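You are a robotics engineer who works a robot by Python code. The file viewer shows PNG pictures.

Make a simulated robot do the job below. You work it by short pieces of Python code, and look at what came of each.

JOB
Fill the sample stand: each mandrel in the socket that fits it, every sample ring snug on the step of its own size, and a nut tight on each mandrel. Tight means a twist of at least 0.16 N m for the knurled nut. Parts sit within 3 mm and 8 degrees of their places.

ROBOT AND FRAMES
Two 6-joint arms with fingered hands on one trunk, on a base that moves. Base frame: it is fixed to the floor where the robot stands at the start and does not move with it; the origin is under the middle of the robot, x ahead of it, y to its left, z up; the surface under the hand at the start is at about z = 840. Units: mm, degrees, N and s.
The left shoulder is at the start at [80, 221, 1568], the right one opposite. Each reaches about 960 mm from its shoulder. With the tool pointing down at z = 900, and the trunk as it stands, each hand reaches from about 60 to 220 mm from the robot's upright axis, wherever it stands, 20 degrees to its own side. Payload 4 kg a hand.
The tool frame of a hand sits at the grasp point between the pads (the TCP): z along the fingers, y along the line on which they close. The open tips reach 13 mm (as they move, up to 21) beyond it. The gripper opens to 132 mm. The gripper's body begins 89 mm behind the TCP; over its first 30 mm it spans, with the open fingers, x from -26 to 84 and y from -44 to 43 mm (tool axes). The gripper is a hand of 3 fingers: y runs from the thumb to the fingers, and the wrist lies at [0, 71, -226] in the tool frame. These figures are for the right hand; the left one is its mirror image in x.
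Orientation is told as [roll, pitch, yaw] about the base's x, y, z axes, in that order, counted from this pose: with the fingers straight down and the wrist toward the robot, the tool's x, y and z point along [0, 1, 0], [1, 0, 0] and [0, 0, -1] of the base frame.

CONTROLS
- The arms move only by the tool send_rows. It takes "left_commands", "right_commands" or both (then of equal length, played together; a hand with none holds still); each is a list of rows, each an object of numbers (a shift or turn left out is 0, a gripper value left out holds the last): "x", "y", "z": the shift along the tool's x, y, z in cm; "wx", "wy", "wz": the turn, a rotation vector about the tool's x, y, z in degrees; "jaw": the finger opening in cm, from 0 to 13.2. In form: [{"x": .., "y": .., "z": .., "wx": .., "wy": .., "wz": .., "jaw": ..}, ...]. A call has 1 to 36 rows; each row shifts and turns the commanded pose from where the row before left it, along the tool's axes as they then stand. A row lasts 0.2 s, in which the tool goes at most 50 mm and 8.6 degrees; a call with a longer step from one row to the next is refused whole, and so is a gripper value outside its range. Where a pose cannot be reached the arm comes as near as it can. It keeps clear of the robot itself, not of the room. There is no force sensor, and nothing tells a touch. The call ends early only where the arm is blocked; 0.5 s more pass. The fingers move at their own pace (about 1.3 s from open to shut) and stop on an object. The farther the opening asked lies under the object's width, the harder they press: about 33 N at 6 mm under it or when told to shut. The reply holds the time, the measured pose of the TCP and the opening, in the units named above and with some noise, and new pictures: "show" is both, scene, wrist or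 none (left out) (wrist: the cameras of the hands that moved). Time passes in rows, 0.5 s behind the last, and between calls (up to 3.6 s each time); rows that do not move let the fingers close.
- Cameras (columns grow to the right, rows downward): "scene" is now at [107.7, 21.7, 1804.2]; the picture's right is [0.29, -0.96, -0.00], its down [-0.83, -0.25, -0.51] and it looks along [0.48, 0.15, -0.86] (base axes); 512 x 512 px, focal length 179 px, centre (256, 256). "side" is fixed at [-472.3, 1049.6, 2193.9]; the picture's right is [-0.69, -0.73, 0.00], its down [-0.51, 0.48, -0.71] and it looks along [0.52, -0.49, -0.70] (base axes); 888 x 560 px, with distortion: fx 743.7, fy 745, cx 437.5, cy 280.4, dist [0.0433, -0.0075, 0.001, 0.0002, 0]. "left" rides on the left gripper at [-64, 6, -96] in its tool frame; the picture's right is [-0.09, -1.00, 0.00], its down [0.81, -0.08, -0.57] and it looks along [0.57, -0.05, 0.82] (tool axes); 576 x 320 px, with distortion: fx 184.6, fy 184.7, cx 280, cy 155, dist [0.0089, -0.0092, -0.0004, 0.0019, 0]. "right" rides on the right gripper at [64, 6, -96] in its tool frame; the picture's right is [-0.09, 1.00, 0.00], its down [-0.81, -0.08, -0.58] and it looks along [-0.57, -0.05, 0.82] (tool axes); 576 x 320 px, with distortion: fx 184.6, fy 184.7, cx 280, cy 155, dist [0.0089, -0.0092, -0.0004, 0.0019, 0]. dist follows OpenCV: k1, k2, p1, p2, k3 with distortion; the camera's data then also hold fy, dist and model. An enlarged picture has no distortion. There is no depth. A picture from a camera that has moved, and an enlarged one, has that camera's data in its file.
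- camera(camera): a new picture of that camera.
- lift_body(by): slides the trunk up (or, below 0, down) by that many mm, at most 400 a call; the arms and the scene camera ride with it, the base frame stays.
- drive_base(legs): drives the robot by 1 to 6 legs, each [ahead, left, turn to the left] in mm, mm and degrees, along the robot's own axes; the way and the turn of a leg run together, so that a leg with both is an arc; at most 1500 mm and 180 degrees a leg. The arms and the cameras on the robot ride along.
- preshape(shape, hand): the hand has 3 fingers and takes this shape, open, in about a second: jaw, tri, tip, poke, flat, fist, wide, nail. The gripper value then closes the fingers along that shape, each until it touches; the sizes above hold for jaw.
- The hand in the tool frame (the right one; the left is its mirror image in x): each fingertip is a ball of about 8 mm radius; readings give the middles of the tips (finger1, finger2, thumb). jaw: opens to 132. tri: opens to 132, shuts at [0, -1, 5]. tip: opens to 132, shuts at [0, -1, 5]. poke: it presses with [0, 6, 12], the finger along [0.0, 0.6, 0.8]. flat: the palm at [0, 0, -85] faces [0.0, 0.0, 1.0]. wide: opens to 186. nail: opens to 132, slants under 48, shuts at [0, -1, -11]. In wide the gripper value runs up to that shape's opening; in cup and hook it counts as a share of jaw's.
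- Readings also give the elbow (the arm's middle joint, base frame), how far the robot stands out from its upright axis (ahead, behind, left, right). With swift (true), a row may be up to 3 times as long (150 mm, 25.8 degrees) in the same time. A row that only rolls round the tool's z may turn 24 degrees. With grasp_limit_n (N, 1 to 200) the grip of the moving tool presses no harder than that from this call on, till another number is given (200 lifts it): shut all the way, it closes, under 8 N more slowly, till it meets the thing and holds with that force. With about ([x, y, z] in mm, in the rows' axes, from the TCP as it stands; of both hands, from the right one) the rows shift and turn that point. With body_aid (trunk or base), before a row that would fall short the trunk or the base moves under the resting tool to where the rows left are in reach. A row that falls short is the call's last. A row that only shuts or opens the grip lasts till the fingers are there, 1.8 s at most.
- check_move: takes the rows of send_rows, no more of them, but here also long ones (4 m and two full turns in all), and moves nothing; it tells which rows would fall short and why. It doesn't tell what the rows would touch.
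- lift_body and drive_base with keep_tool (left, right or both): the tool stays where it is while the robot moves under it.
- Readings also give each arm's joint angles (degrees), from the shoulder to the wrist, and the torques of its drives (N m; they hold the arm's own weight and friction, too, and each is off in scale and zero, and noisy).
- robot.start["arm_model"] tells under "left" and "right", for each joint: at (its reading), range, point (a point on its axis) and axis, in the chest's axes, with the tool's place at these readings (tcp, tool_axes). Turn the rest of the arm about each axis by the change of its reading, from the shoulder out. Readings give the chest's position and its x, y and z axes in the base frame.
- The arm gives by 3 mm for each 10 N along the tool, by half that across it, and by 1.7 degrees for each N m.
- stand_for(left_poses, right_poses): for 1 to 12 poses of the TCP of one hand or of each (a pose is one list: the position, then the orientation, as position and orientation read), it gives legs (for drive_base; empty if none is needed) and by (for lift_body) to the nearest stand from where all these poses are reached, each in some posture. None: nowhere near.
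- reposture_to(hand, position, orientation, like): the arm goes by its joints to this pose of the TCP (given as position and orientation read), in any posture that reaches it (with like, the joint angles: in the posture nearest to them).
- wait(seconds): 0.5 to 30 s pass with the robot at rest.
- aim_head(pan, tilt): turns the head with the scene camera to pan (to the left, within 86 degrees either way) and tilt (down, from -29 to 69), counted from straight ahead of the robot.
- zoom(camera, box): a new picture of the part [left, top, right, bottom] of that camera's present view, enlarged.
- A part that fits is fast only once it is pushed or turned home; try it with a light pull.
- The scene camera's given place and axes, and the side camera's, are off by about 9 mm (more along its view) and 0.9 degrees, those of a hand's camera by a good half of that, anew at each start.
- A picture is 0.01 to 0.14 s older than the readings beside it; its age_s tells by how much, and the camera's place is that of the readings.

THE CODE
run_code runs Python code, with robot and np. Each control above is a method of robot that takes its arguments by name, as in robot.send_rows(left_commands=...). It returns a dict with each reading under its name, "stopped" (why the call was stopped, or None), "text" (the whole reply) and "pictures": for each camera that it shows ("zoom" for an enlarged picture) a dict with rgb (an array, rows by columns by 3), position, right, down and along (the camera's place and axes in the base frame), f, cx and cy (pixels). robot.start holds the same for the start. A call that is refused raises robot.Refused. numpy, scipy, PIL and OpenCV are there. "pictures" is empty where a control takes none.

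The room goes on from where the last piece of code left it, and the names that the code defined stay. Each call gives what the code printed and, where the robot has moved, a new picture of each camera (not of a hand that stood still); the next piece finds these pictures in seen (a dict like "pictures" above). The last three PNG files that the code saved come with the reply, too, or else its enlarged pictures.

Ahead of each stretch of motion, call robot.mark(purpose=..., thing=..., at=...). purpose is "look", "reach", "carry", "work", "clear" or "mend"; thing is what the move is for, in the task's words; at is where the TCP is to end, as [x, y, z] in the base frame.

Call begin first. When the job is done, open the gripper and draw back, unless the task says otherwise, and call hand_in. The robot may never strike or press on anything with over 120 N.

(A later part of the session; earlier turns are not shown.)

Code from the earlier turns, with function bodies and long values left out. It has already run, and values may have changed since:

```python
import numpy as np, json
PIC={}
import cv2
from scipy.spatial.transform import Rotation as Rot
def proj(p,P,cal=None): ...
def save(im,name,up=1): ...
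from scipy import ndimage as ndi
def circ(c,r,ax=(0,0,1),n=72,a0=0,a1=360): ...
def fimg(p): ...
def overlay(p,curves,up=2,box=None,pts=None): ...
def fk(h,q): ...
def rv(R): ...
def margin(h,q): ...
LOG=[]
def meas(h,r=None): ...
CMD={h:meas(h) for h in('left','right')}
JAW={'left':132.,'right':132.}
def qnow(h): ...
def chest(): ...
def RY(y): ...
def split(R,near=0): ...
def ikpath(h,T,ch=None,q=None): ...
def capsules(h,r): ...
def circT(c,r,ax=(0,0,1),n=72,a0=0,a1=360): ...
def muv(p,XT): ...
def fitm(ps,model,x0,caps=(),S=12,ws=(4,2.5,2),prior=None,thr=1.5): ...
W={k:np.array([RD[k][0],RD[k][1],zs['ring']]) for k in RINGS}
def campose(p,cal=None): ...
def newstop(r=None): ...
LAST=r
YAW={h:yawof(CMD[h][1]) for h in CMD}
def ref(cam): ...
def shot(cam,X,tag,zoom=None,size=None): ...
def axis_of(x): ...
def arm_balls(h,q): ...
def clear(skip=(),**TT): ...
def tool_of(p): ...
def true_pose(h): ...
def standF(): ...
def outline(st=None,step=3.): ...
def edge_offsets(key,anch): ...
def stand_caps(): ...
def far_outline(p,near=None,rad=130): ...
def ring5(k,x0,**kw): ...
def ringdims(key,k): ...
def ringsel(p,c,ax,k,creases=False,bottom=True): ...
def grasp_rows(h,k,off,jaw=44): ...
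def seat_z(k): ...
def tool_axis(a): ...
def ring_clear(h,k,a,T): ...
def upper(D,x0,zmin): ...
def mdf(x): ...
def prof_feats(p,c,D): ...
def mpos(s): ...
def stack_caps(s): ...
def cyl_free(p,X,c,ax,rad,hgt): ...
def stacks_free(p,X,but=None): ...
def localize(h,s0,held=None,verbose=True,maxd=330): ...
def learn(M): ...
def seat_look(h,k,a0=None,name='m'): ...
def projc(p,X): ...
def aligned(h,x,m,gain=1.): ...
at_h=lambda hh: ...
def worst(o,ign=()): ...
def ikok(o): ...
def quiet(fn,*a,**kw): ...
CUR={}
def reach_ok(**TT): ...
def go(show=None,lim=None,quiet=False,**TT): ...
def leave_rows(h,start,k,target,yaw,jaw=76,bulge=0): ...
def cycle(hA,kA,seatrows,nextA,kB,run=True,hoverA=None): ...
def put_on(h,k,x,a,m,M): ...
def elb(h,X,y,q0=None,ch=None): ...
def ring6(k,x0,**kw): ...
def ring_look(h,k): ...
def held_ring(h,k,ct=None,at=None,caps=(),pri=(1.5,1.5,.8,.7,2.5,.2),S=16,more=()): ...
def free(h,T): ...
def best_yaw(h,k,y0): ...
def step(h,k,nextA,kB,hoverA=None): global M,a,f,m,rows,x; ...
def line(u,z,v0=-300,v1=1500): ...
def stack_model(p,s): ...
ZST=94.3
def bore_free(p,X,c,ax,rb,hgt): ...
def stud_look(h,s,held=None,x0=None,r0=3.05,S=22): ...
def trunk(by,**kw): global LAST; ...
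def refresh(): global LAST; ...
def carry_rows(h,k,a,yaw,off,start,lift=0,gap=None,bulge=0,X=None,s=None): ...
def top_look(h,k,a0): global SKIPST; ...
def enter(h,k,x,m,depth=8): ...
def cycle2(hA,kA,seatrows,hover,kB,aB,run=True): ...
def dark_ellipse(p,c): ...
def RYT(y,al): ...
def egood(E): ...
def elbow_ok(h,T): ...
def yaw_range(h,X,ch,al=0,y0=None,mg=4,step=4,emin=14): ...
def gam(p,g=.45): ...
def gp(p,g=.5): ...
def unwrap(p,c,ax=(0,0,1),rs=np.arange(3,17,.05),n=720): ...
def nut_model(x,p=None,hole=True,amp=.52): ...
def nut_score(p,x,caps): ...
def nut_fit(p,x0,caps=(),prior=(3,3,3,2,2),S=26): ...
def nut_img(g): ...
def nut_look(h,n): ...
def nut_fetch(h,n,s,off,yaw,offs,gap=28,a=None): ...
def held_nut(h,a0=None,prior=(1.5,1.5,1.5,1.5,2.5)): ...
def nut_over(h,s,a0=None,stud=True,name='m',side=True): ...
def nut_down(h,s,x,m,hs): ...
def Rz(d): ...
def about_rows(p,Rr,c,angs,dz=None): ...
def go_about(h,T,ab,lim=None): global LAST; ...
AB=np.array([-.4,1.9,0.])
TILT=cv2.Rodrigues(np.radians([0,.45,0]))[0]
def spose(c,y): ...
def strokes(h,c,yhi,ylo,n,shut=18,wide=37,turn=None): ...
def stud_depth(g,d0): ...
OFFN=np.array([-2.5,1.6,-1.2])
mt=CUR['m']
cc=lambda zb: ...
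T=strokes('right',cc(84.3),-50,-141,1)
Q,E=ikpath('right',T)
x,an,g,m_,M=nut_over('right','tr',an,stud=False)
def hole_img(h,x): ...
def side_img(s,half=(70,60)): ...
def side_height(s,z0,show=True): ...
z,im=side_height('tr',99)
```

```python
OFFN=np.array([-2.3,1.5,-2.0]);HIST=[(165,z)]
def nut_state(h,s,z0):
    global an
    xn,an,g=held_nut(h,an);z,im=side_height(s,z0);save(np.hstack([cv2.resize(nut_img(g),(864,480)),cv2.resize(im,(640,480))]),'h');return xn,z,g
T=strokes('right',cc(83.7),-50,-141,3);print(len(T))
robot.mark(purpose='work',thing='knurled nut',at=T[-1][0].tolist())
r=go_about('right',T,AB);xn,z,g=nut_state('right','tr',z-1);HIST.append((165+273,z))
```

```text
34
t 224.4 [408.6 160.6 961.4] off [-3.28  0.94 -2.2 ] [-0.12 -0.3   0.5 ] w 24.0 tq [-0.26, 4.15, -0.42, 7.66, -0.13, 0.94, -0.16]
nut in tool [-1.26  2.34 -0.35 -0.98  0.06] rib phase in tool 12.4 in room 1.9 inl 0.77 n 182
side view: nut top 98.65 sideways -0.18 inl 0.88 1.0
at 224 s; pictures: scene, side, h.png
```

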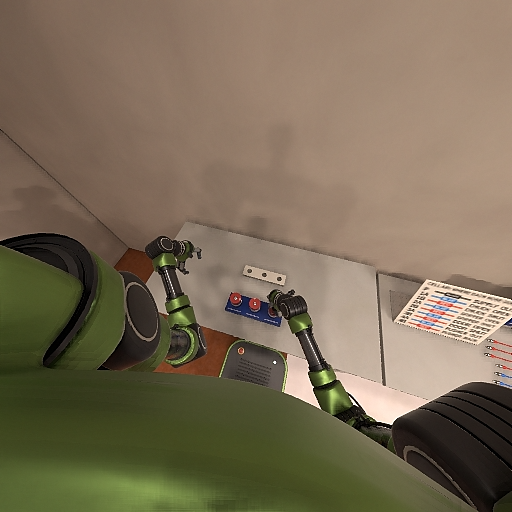

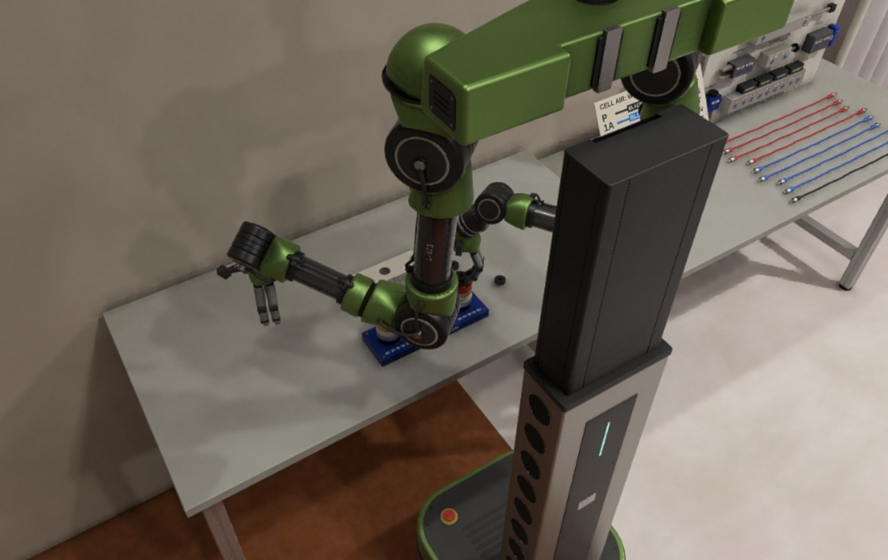

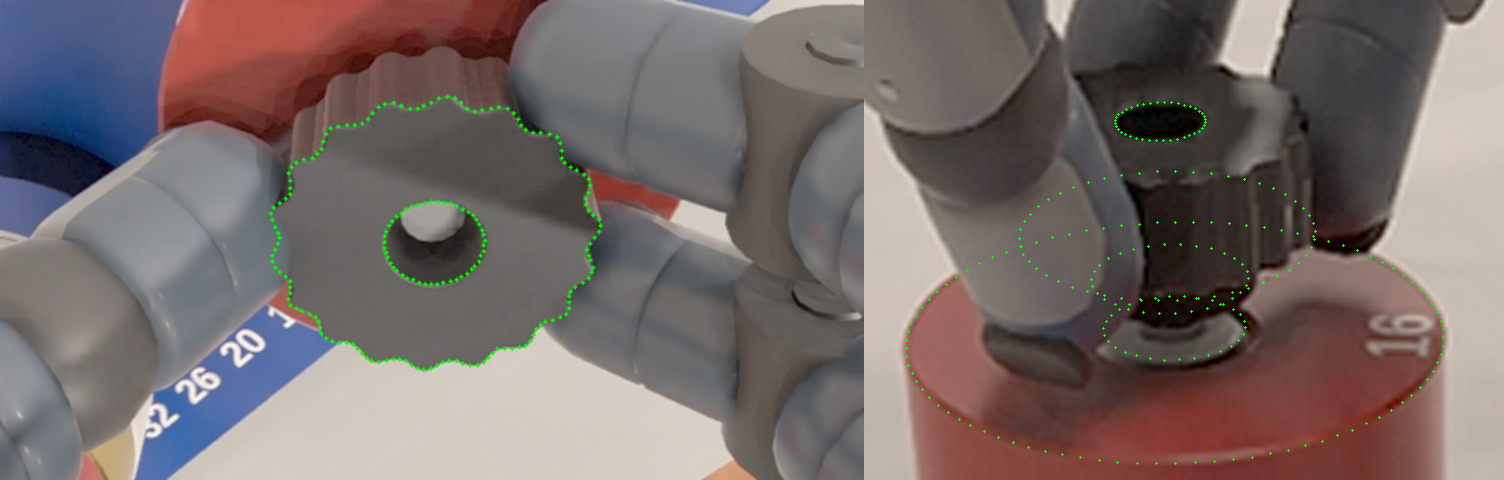

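```python
T=strokes('right',cc(82.6),-50,-141,3)
r=go_about('right',T,AB);xn,z,g=nut_state('right','tr',z-1.1);HIST.append((165+2*273,z))
```

```text
t 237.5 [409.6 160.5 961.8] off [-2.28  0.84 -0.7 ] [ 0.16 -0.32  0.5 ] w 23.6 tq [0.58, 2.99, -0.06, 8.12, -0.41, 0.71, -0.27]
nut in tool [-0.55  2.54 -0.86 -0.89  0.07] rib phase in tool 3.4 in room 12.9 inl 0.87 n 180
side view: nut top 97.86 sideways -0.23 inl 0.85 1.0
at 237 s; pictures: scene, side, h.png
```

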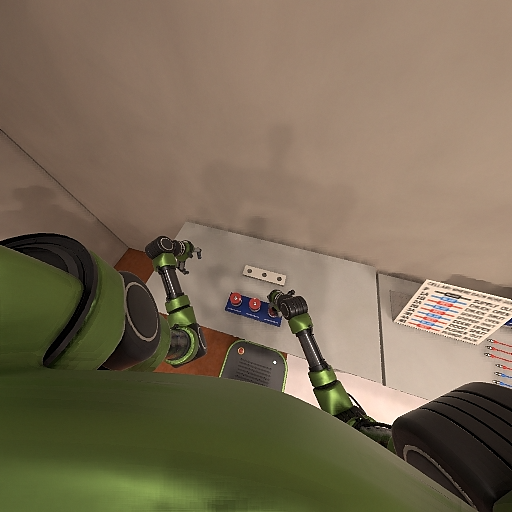

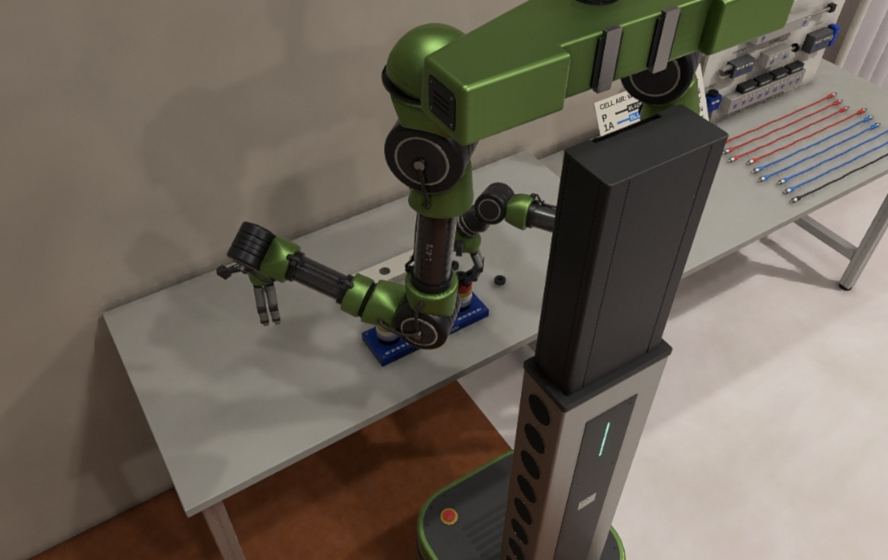

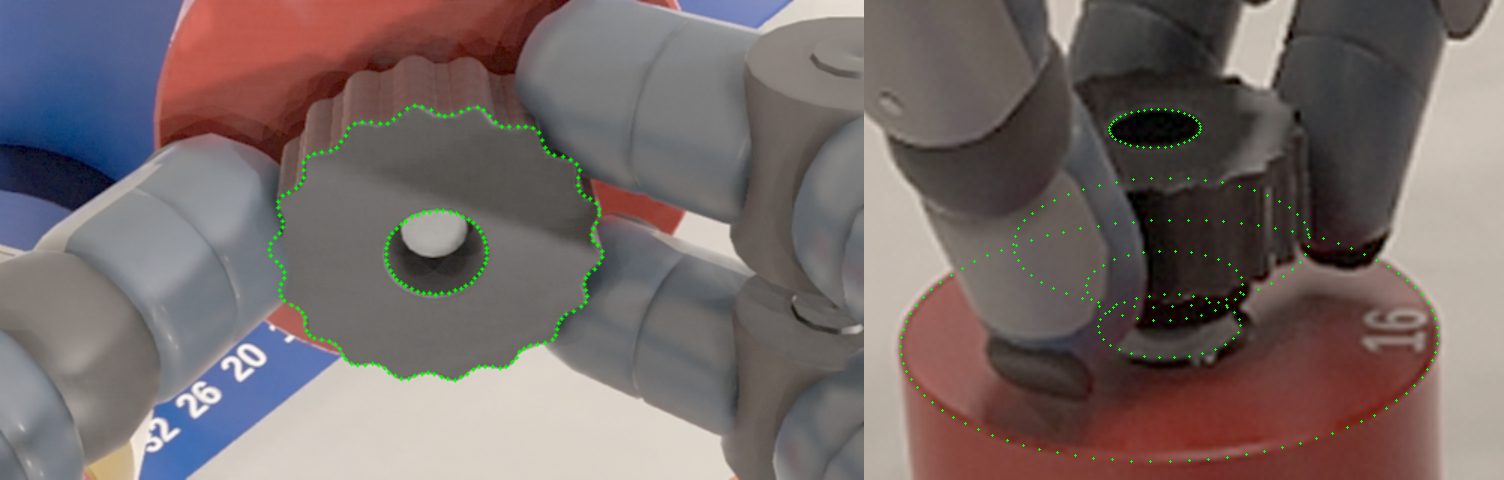

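```python
T=strokes('right',cc(81.9),-50,-141,3)
r=go_about('right',T,AB);xn,z,g=nut_state('right','tr',z-1);HIST.append((165+3*273,z))
```

```text
t 250.3 [409.6 159.7 960.1] off [-2.28  0.04 -1.7 ] [ 0.02 -0.31  0.3 ] w 23.8 tq [-0.34, 2.5, -0.17, 7.71, 0.13, 0.5, -0.01]
nut in tool [-2.17  2.62 -0.59 -1.46  0.15] rib phase in tool 18.8 in room 8.1 inl 0.8 n 183
side view: nut top 96.99 sideways 0.2 inl 0.85 0.92
at 250 s; pictures: scene, side, h.png
```

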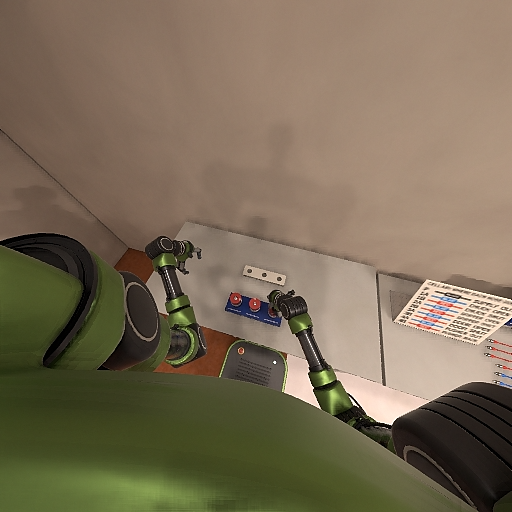

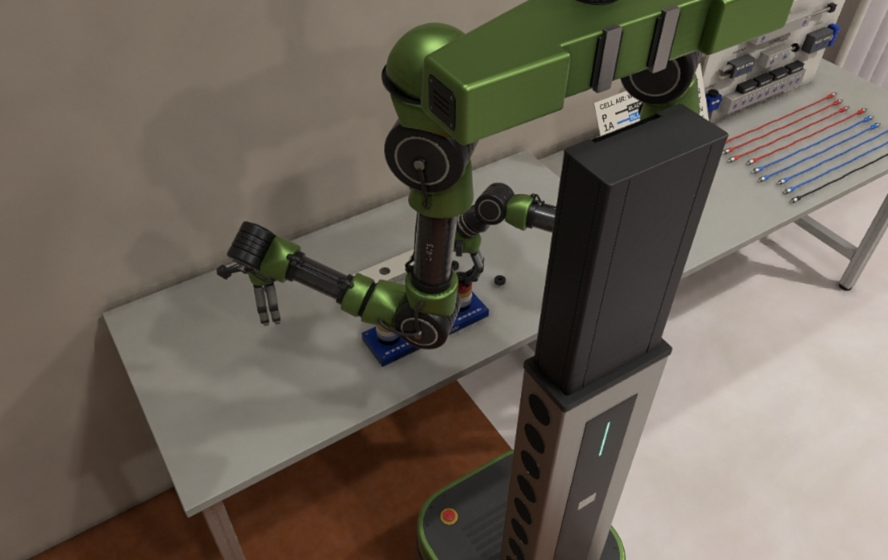

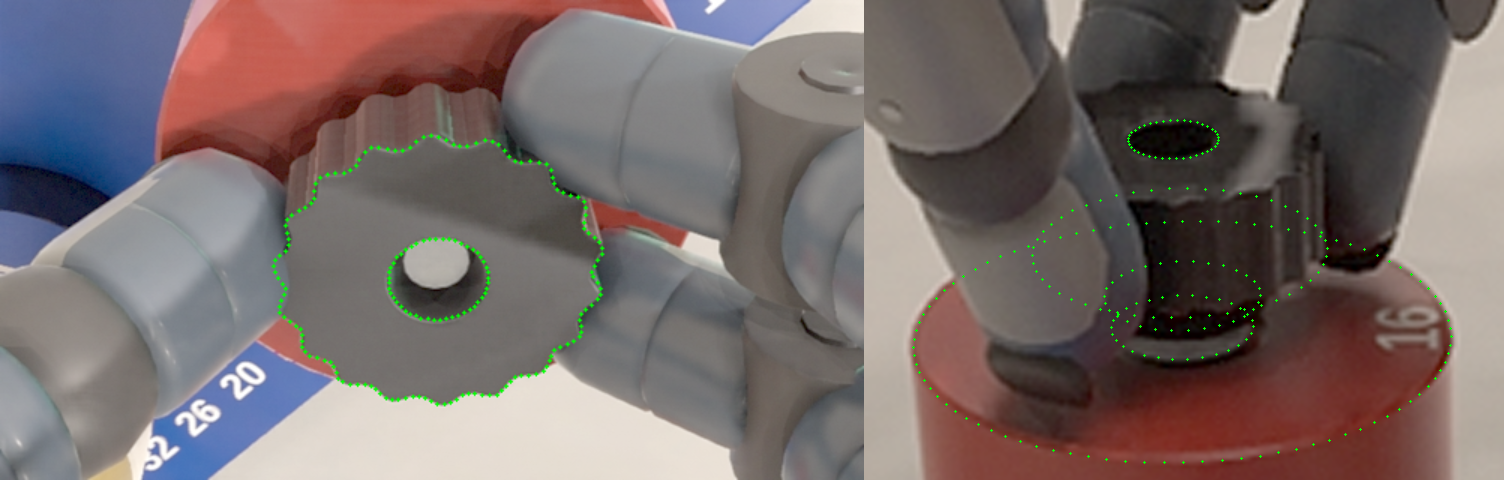

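```python
T=strokes('right',cc(81.2),-50,-141,3)
r=go_about('right',T,AB);xn,z,g=nut_state('right','tr',z-1);HIST.append((165+4*273,z))
```

```text
t 263.0 [409.1 161.4 957.8] off [-2.78  1.74 -3.3 ] [-0.12 -0.3   0.4 ] w 23.5 tq [0.9, 4.85, 0.18, 8.87, -0.04, 1.11, -0.16]
nut in tool [-2.4   1.75  0.25 -0.8   0.23] rib phase in tool 17.7 in room 7.0 inl 0.81 n 181
side view: nut top 95.35 sideways -0.12 inl 0.78 0.82
at 263 s; pictures: scene, side, h.png
```

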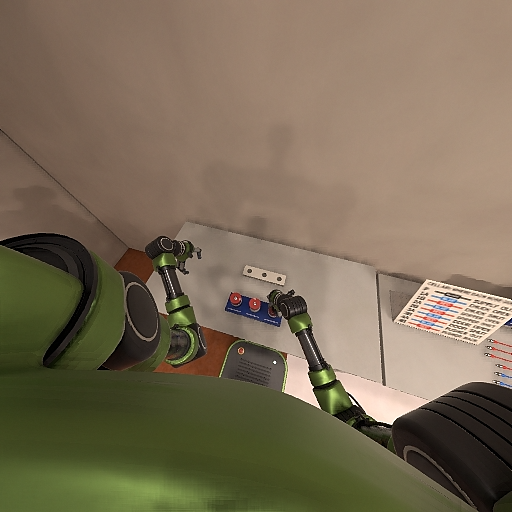

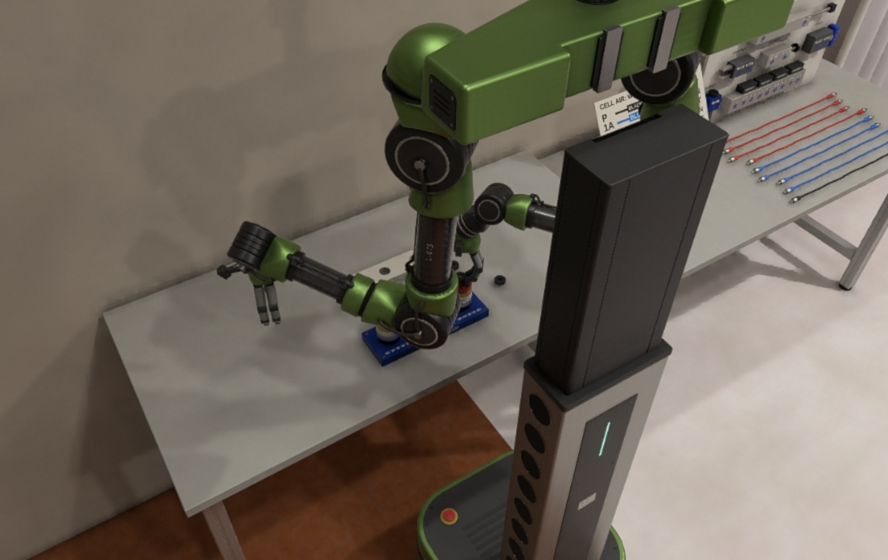

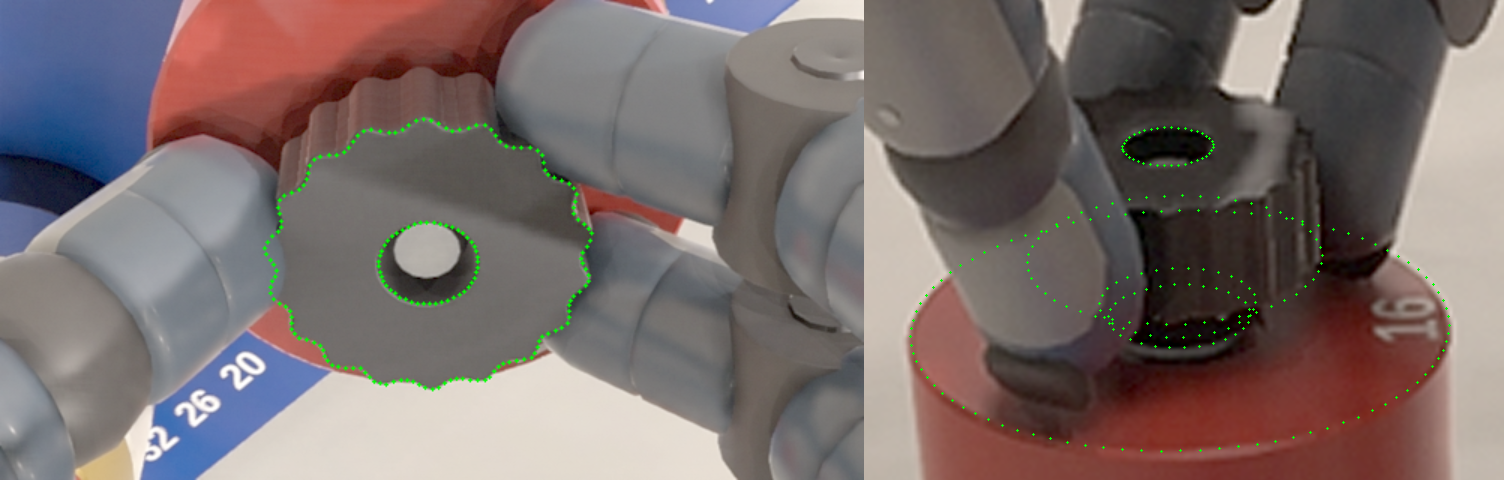

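```python
def stud_depth(h,g,d0):
    x=g['x'];ax=axis_of(x);p=gp(PIC[shot(h,x[:3],'hole',zoom=6)],.6)
    gh=fitm(p,lambda q,p:circT(x[:3]+np.r_[q[:2],0],q[2],ax,n=60),[0,0,4.45],(),S=0,ws=(3,2.5,2),prior=np.array([.1,.1,.1]));c=x[:3].copy()
    f_=cv2.GaussianBlur(fimg(p),(0,0),.8).mean(2);o=campose(p)[0];e=np.cross(ax,o-c);e/=np.linalg.norm(e);out=[]
    for d in np.arange(d0-2,d0+2,.05):
      for sd in np.arange(-.6,.61,.15):
        cs=c-d*ax+sd*e;X,T=circT(cs,2.95,ax,n=40);ok=bore_free(p,X,c,ax,4.1,0) if d>0 else np.ones(40,bool)
        if ok.sum()<10: continue
        uv,nr=muv(p,(X,T));cu=proj(p,cs[None])[0];nr*=np.sign(((uv-cu)*nr).sum(1))[:,None];s=lambda q:ndi.map_coordinates(f_,[(uv+q*nr)[:,1],(uv+q*nr)[:,0]],order=1)
        out.append((float(np.mean((s(-1.5)-s(1.5))[ok])),round(float(d),2),round(float(sd),2)))
    b=max(out);print('stud end below nut top',b[1],'side',b[2],'score',round(b[0],1));return b[1]
d=stud_depth('right',g,2.2)
T=strokes('right',cc(80.7),-50,-141,2)
r=go_about('right',T,AB);xn,z,g=nut_state('right','tr',z-.5);d=stud_depth('right',g,d-.6)
```

```text
stud end below nut top 2.1 side 0.0 score 67.4
t 272.0 [409.4 160.2 959.3] off [-2.48  0.54 -1.3 ] [-0.14 -0.44  0.4 ] w 23.2 tq [0.15, 3.59, 0.06, 8.1, -0.15, 1.01, -0.09]
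nut in tool [-1.95  1.91 -0.06 -0.76  0.25] rib phase in tool 2.3 in room 11.7 inl 0.76 n 184
side view: nut top 94.99 sideways 0.14 inl 0.62 0.78
stud end below nut top 1.6 side 0.15 score 68.8
at 272 s; pictures: scene, side, h.png
```

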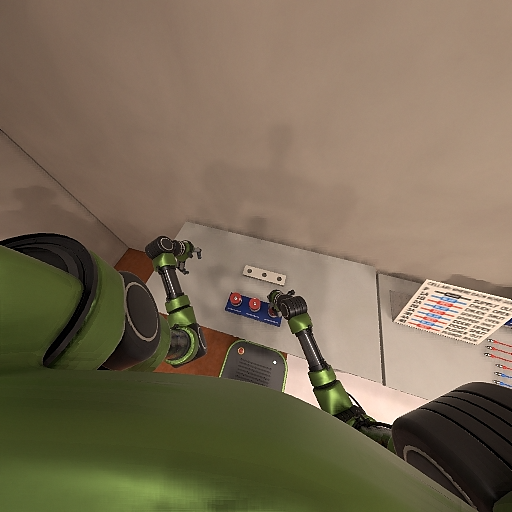

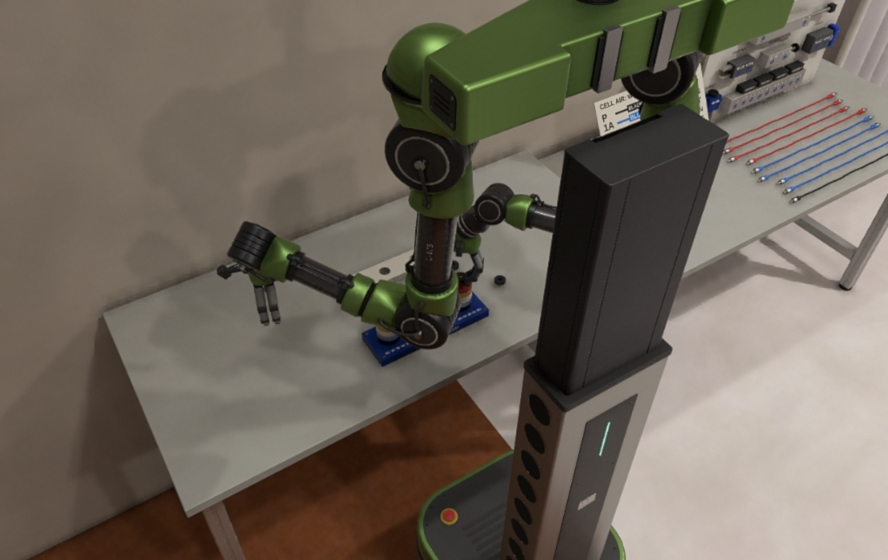

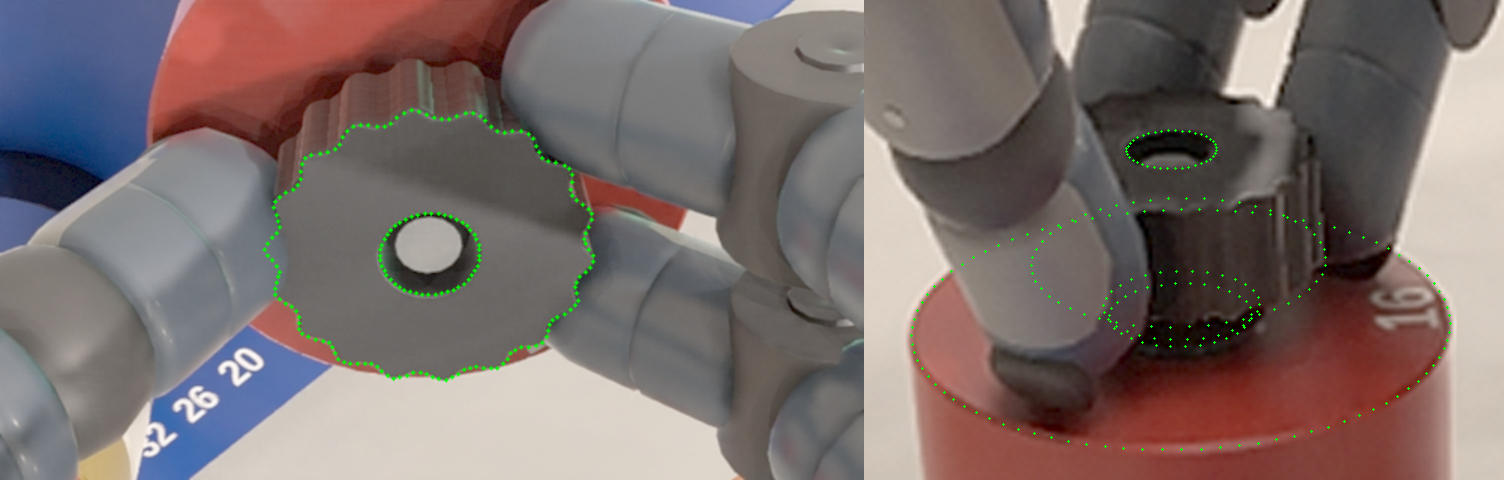

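```python
def stack_tops(show='st'):
    ims=[];out={};p=gp(PIC[shot('left',W['hx']+[0,0,50],'stand',zoom=2.4)],.7);o,Rc=campose(p)
    for s in('tr','hx','sq'):
        q=gp(PIC[shot('left',W[s]+[0,0,62],'stk'+s,zoom=6)],.7);c=mpos(s)+[0,0,79.1];d=(o-c)*[1,1,0];d/=np.linalg.norm(d);e=np.cross([0,0,1],d)
        md=lambda x,p:circT(c+x[0]*e+[0,0,x[1]],27.7,n=90);g1=fitm(q,md,[0,0],capsules('right',LAST),S=10,prior=np.array([5,5]));out[s]=g1['x']
        ims.append(overlay(q,[md(g1['x'],q)[0]],1)[::-1,::-1])
    print({s:v.round(2) for s,v in out.items()});save(np.vstack([np.hstack(ims),cv2.resize(p['rgb'][::-1,::-1],(1728,960))[200:900]]),show);return out
st=stack_tops()
ks=[k for k in PIC if k.endswith('l_side')];print(ks)
# the same crop in each stored side picture, aligned on the far mandrel's neighbour (hx ring)
for k in ks:
    q=gp(PIC[k],.7);o,Rc=campose(q);res=[]
    for s in('tr','hx'):
        c=mpos(s)+[0,0,79.1];d=(o-c)*[1,1,0];d/=np.linalg.norm(d);e=np.cross([0,0,1],d)
        g1=fitm(q,lambda x,p:circT(c+x[0]*e+[0,0,x[1]],27.7,n=90),[0,0],(),S=10,prior=np.array([5,5]));res.append(g1['x'])
    print(k,res[0]-res[1],res[1])
```

```text
{'tr': array([-0.1 ,  1.08]), 'hx': array([-0.41,  0.52]), 'sq': array([-0.65,  0.16])}
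['62l_side', '63l_side', '64l_side', '65l_side', '66l_side', '67l_side', '68l_side', '69l_side', '70l_side', '71l_side']
62l_side [ 0.19 -0.17] [-0.84 -0.33]
63l_side [ 0.11 -0.19] [-0.86 -0.39]
64l_side [ 0.31 -0.25] [-0.93 -0.36]
65l_side [-0.18 -0.24] [-0.64 -0.24]
66l_side [-0.47 -0.26] [-0.77 -0.36]
67l_side [ 0.18 -0.09] [-0.81 -0.34]
68l_side [-0.26  0.08] [-0.84 -0.31]
69l_side [ 0.81 -0.04] [-0.82 -0.3 ]
70l_side [0.27 0.48] [-0.43  0.26]
71l_side [0.25 0.55] [-0.36  0.3 ]
at 272 s; pictures: st.png
```

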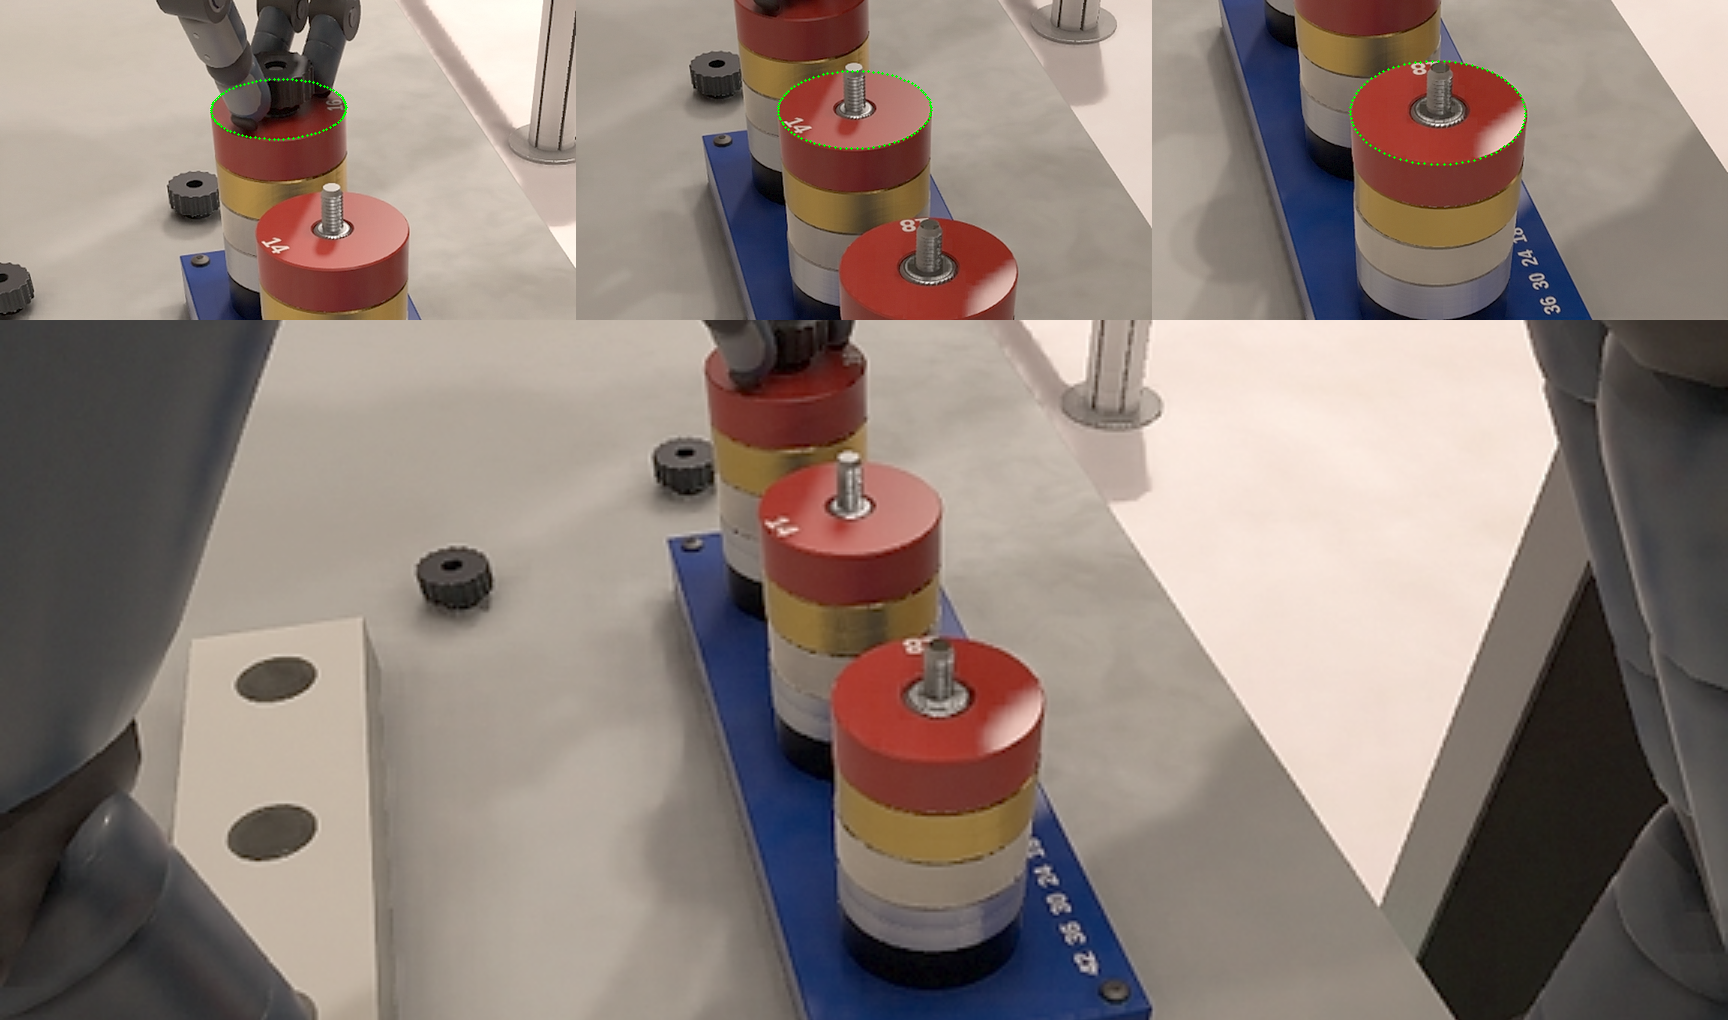

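```python
T=strokes('right',cc(81.0),-50,-141,1,turn=8)
r=go_about('right',T,AB,lim=24);xn,z,g=nut_state('right','tr',z-.2);d=stud_depth('right',g,d-.2);print(r['right_fingertips'])
```

```text
t 277.6 [410.5 161.3 960.4] off [-1.38  1.64 -0.5 ] [ 0.   -0.45  0.4 ] w 21.6 tq [-0.91, 2.19, -0.14, 7.04, 0.45, 0.27, 0.24]
nut in tool [-6.41  4.79 -0.78  1.11  1.23] rib phase in tool 1.1 in room 10.4 inl 0.55 n 86
side view: nut top 94.47 sideways 1.52 inl 0.52 0.92
Traceback (most recent call last):
  File "code135", line 2, in <module>
    r=go_about('right',T,AB,lim=24);xn,z,g=nut_state('right','tr',z-.2);d=stud_depth('right',g,d-.2);print(r['right_fingertips'])
                                                                          ~~~~~~~~~~^^^^^^^^^^^^^^^^
  File "code133", line 5, in stud_depth
    for d in np.arange(d0-2,d0+2,.05):
             ~~~~~~~~~^^^^^^^^^^^^^^^
ValueError: The truth value of an array with more than one element is ambiguous. Use a.any() or a.all()
at 278 s; pictures: scene, side, h.png
```

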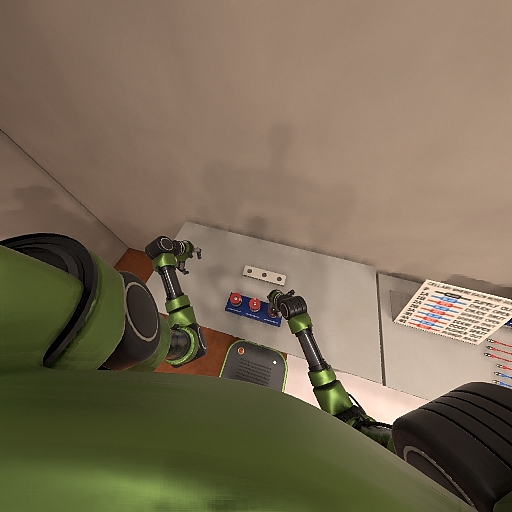

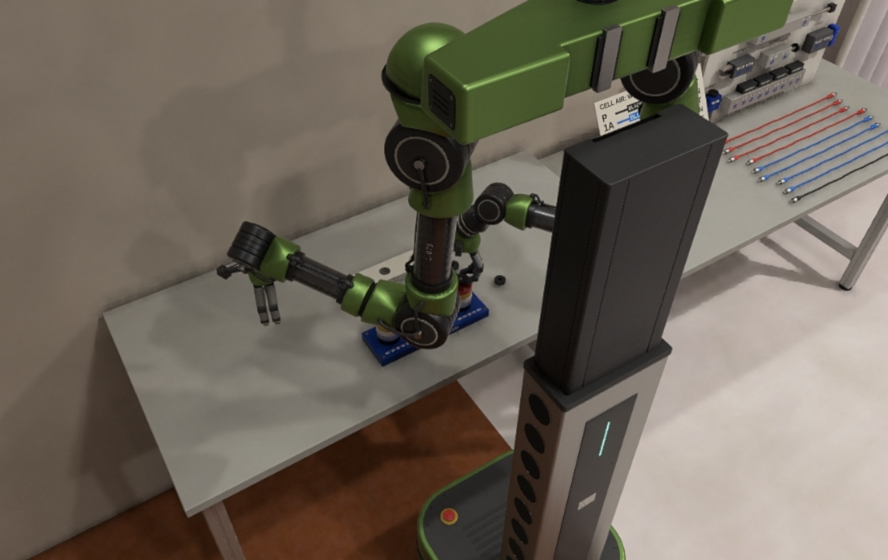

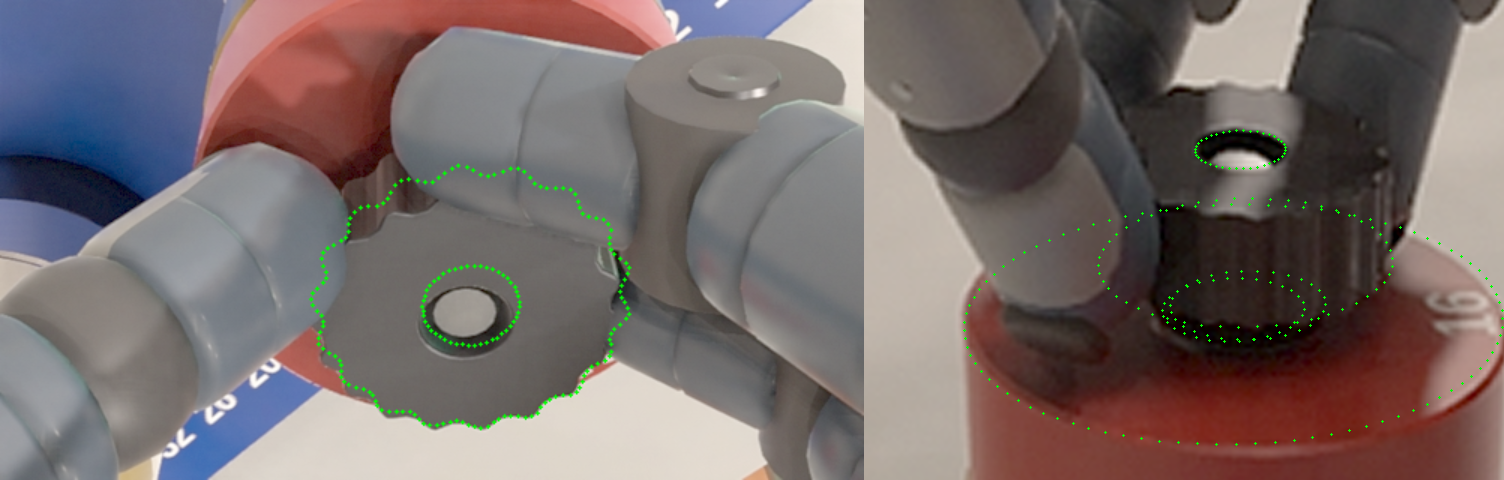

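```python
print(r['text'])
st=stack_tops()
pr=ref('right');save(cv2.resize(gam(pr,.7),None,fx=2.5,fy=2.5,interpolation=cv2.INTER_CUBIC),'r')
kc=shot('scene',W['tr']+[0,0,50],'tr',zoom=6);ks_=shot('side',W['tr']+[0,0,50],'tr',zoom=6)
save(np.hstack([cv2.resize(PIC[kc]['rgb'],(560,560)),PIC[ks_]['rgb']]),'s')
```

```text
t: 277.6
left_position: [558.0, 580.0, 1047.0]
left_orientation: [-0.1, -0.1, 150.0]
left_gripper_width: 74.1
left_shape: jaw
left_fingertips: [[-12.2, 45.3, 5.2], [11.7, 46.2, 5.6], [0.3, -47.2, 4.7]]
left_joint angles: [40.4, -3.6, 0.0, 111.1, 33.5, -85.1, 124.5]
left_joint torques: [-1.56, 5.93, -1.45, 8.63, 0.13, 0.76, 0.08]
left_elbow: [201.4, 446.1, 1208.1]
right_position: [410.5, 161.3, 960.4]
right_orientation: [0.0, 0.0, -140.6]
right_gripper_width: 21.6
right_shape: jaw
right_fingertips: [[12.2, 7.2, 0.8], [-12.4, 24.0, 6.2], [0.7, -14.1, 2.0]]
right_joint angles: [-34.7, -16.7, 0.0, 108.3, 12.5, -53.3, 160.2]
right_joint torques: [-0.91, 2.19, -0.14, 7.04, 0.45, 0.27, 0.24]
right_elbow: [38.2, -21.1, 1215.3]
right joints allow a turn about the tool's z of: [0.0, -100.0]
trunk travel left (down, up): [-838.0, 2.0]
robot x, y, heading: [67.5, 239.7, -11.3]
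stands out: [492.0, 290.0, 516.0, 331.0]
chest position: [69.8, 240.2, 1584.7]
chest axes: [[0.9815, -0.1914, -0.0017], [0.1914, 0.9815, -0.0004], [0.0017, 0.0, 1.0]]
head pan, tilt: [16.8, 59.4]
{'tr': array([5.7 , 0.65]), 'hx': array([-0.27,  0.59]), 'sq': array([-0.59,  0.19])}
Traceback (most recent call last):
  File "code136", line 5, in <module>
    save(np.hstack([cv2.resize(PIC[kc]['rgb'],(560,560)),PIC[ks_]['rgb']]),'s')
         ~~~~~~~~~^^^^^^^^^^^^^^^^^^^^^^^^^^^^^^^^^^^^^^^^^^^^^^^^^^^^^^^^
ValueError: all the input array dimensions except for the concatenation axis must match exactly, but along dimension 0, the array at index 0 has size 560 and the array at index 1 has size 562
at 278 s; pictures: st.png, r.png
```

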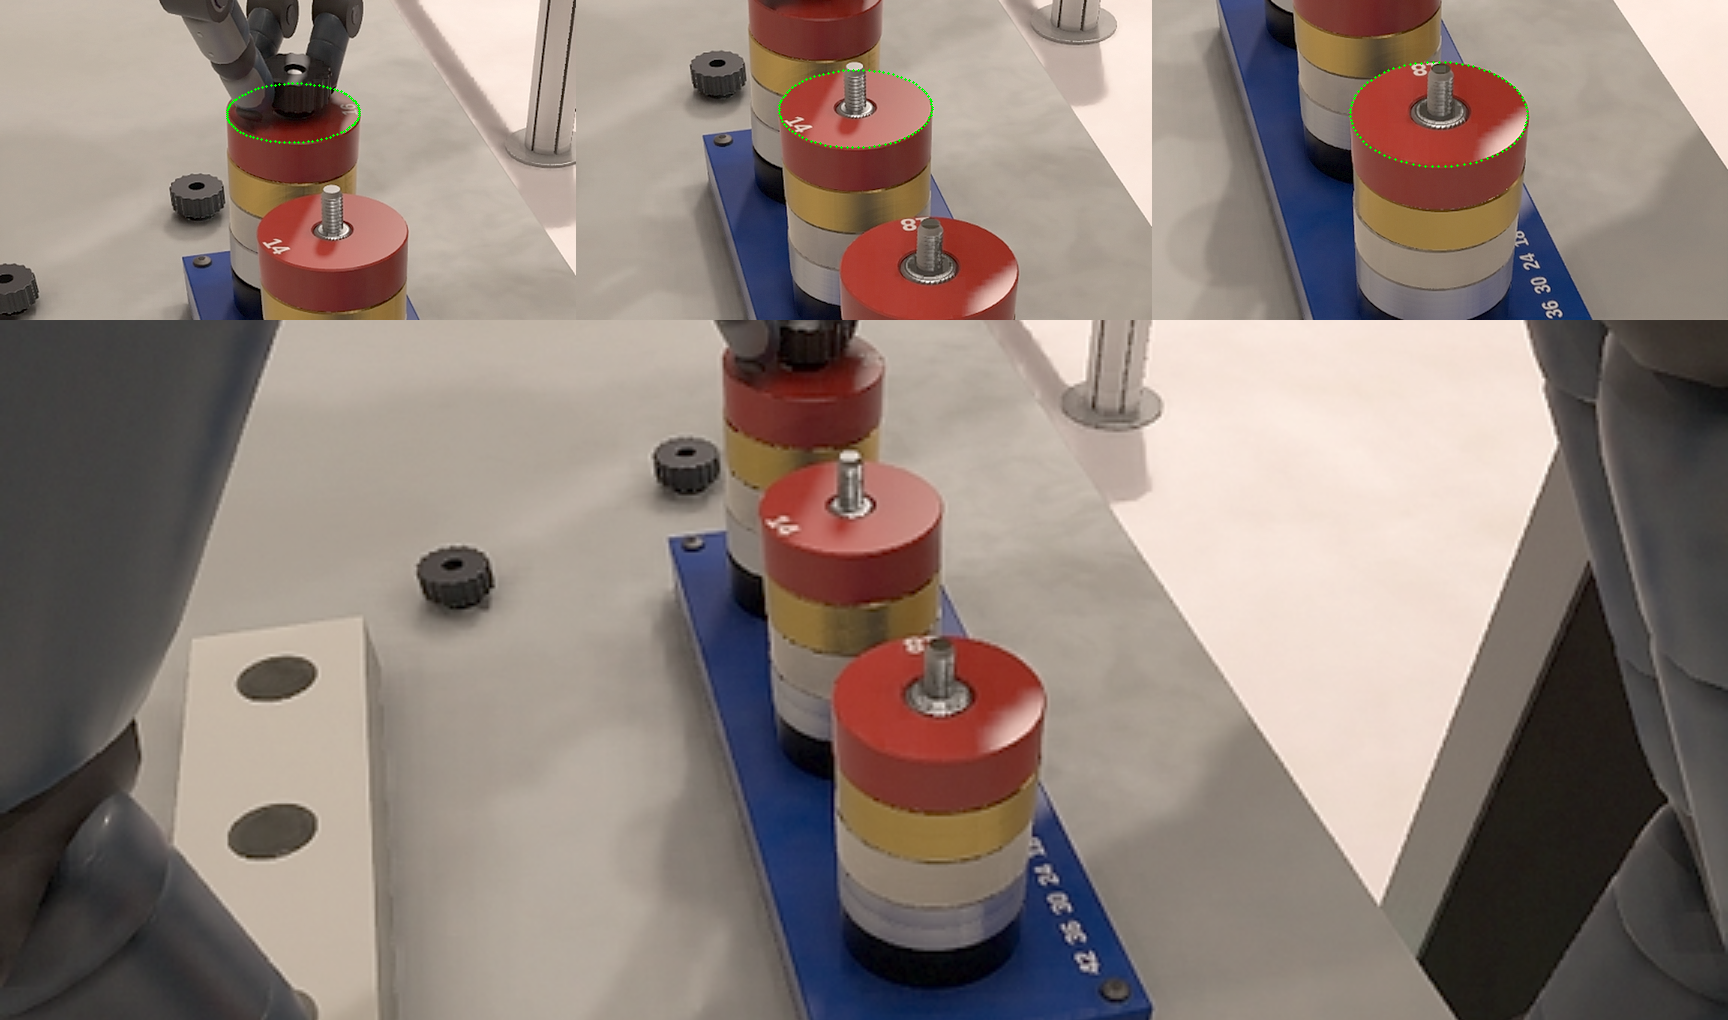

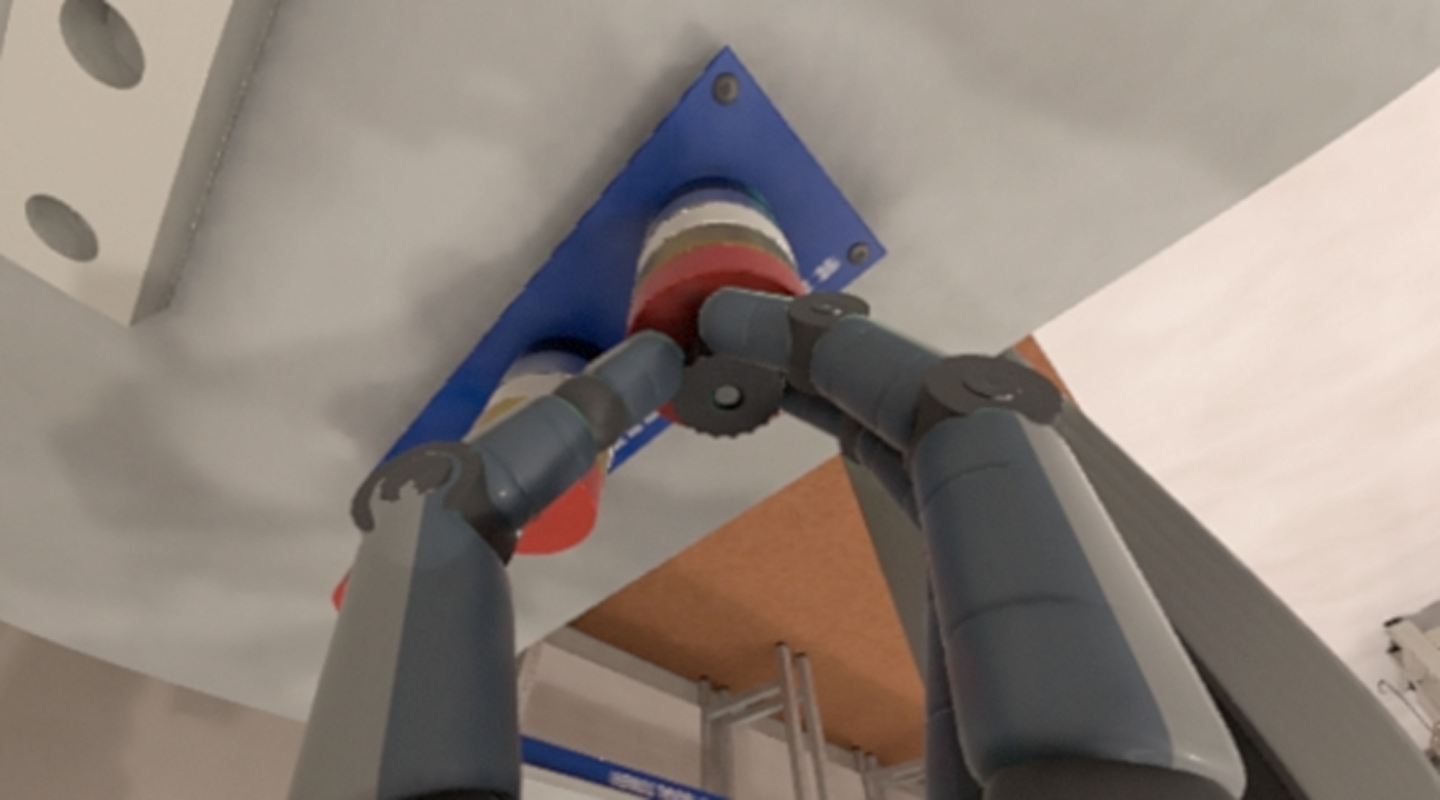

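```python
h='right';idx=[0,1,3,4,5,6]
free_tq=np.array([[0.26,3.72,-0.16,8.5,-0.3,1.04,-0.2],[-0.26,4.15,-0.42,7.66,-0.13,0.94,-0.16],[0.58,2.99,-0.06,8.12,-0.41,0.71,-0.27],[-0.34,2.5,-0.17,7.71,0.13,0.5,-0.01],[0.9,4.85,0.18,8.87,-0.04,1.11,-0.16],[0.15,3.59,0.06,8.1,-0.15,1.01,-0.09]])
def wrench(h,tq,tq0,c,sig=np.array([.35,.5,.35,.12,.12,.07])):
    ch,A=chest();_,_,pts,axs=fk(h,qnow(h));pts=pts@A.T+ch;axs=axs@A.T
    JT=np.hstack([np.cross(axs,(c-pts)/1000),axs]);dt=(np.array(tq)-tq0)[idx]
    Wt=np.vstack([JT/sig[:,None],np.diag([1/30,1/30,1/30,1/.15,1/.15,1/2.])]);C=np.linalg.inv(Wt.T@Wt);w=C@Wt.T@np.r_[dt/sig,np.zeros(6)]
    return w,np.sqrt(np.diag(C))
cn=W['tr']+[-6,2,90]
print(wrench(h,LAST['right_joint torques'],free_tq.mean(0),cn))
for tq in free_tq: print(wrench(h,tq,free_tq.mean(0),cn)[0])
```

```text
(array([-2.96,  1.96, -1.31, -0.05,  0.02, -0.08]), array([0.79, 0.72, 1.11, 0.14, 0.14, 0.11]))
[ 0.38 -0.32  0.45 -0.01 -0.04 -0.02]
[ 0.83  1.1  -1.67 -0.07  0.03  0.05]
[-0.49 -1.53  0.46  0.01 -0.02  0.04]
[-2.    0.55 -0.15 -0.01 -0.02  0.02]
[ 0.95 -0.16  1.52  0.08  0.07 -0.01]
[ 0.33  0.38 -0.6  -0.01 -0.03 -0.08]
at 278 s; pictures: none, as the robot has not moved
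```

```python
p,Rr=CMD['right'];c=cc(81.0)
T=[(p,Rr,39)]+[spose(c,y) for y in(-133.5,-116,-100)]
robot.mark(purpose='work',thing='knurled nut',at=T[-1][0].tolist())
r=go_about('right',T,AB)
an=np.array([-.8,1.9,0,-.5,.2])
x,an,g,m_,M=nut_over('right','tr',an,stud=False);d=stud_depth('right',g,1.2);st=stack_tops(show='st')
```

```text
t 279.9 [407.6 163.  960.1] off [-3.28  2.42 -0.81] [ 0.12 -0.37  0.2 ] w 39.9 tq [0.96, 4.45, -0.02, 6.54, 0.18, 0.16, -0.19]
nut in tool [-1.65  1.47  1.16 -1.05  0.36] rib phase in tool 3.9 in room 13.9 inl 0.76 n 192
localize right [ 1.84 -0.32 -1.25 -0.    0.02  0.03] sd [0.17 0.15 0.17] {'sq': [-0.16, 0.39], 'hx': [0.3, -0.26], 'tr': [0.29, 0.08]} [('sq', 84, 0.07), ('hx', 128, 0.13), ('tr', 54, 0.04), ('E', 18, 0.09)]
nut underside from stud axis [-0.32  0.4  80.55] lean [-1.05 -0.27]
stud end below nut top 3.0 side 0.0 score 11.9
{'tr': array([ 1.4 , -0.44]), 'hx': array([ 1.19, -0.65]), 'sq': array([ 0.81, -0.16])}
at 280 s; pictures: scene, right, side, m.png, st.png
```

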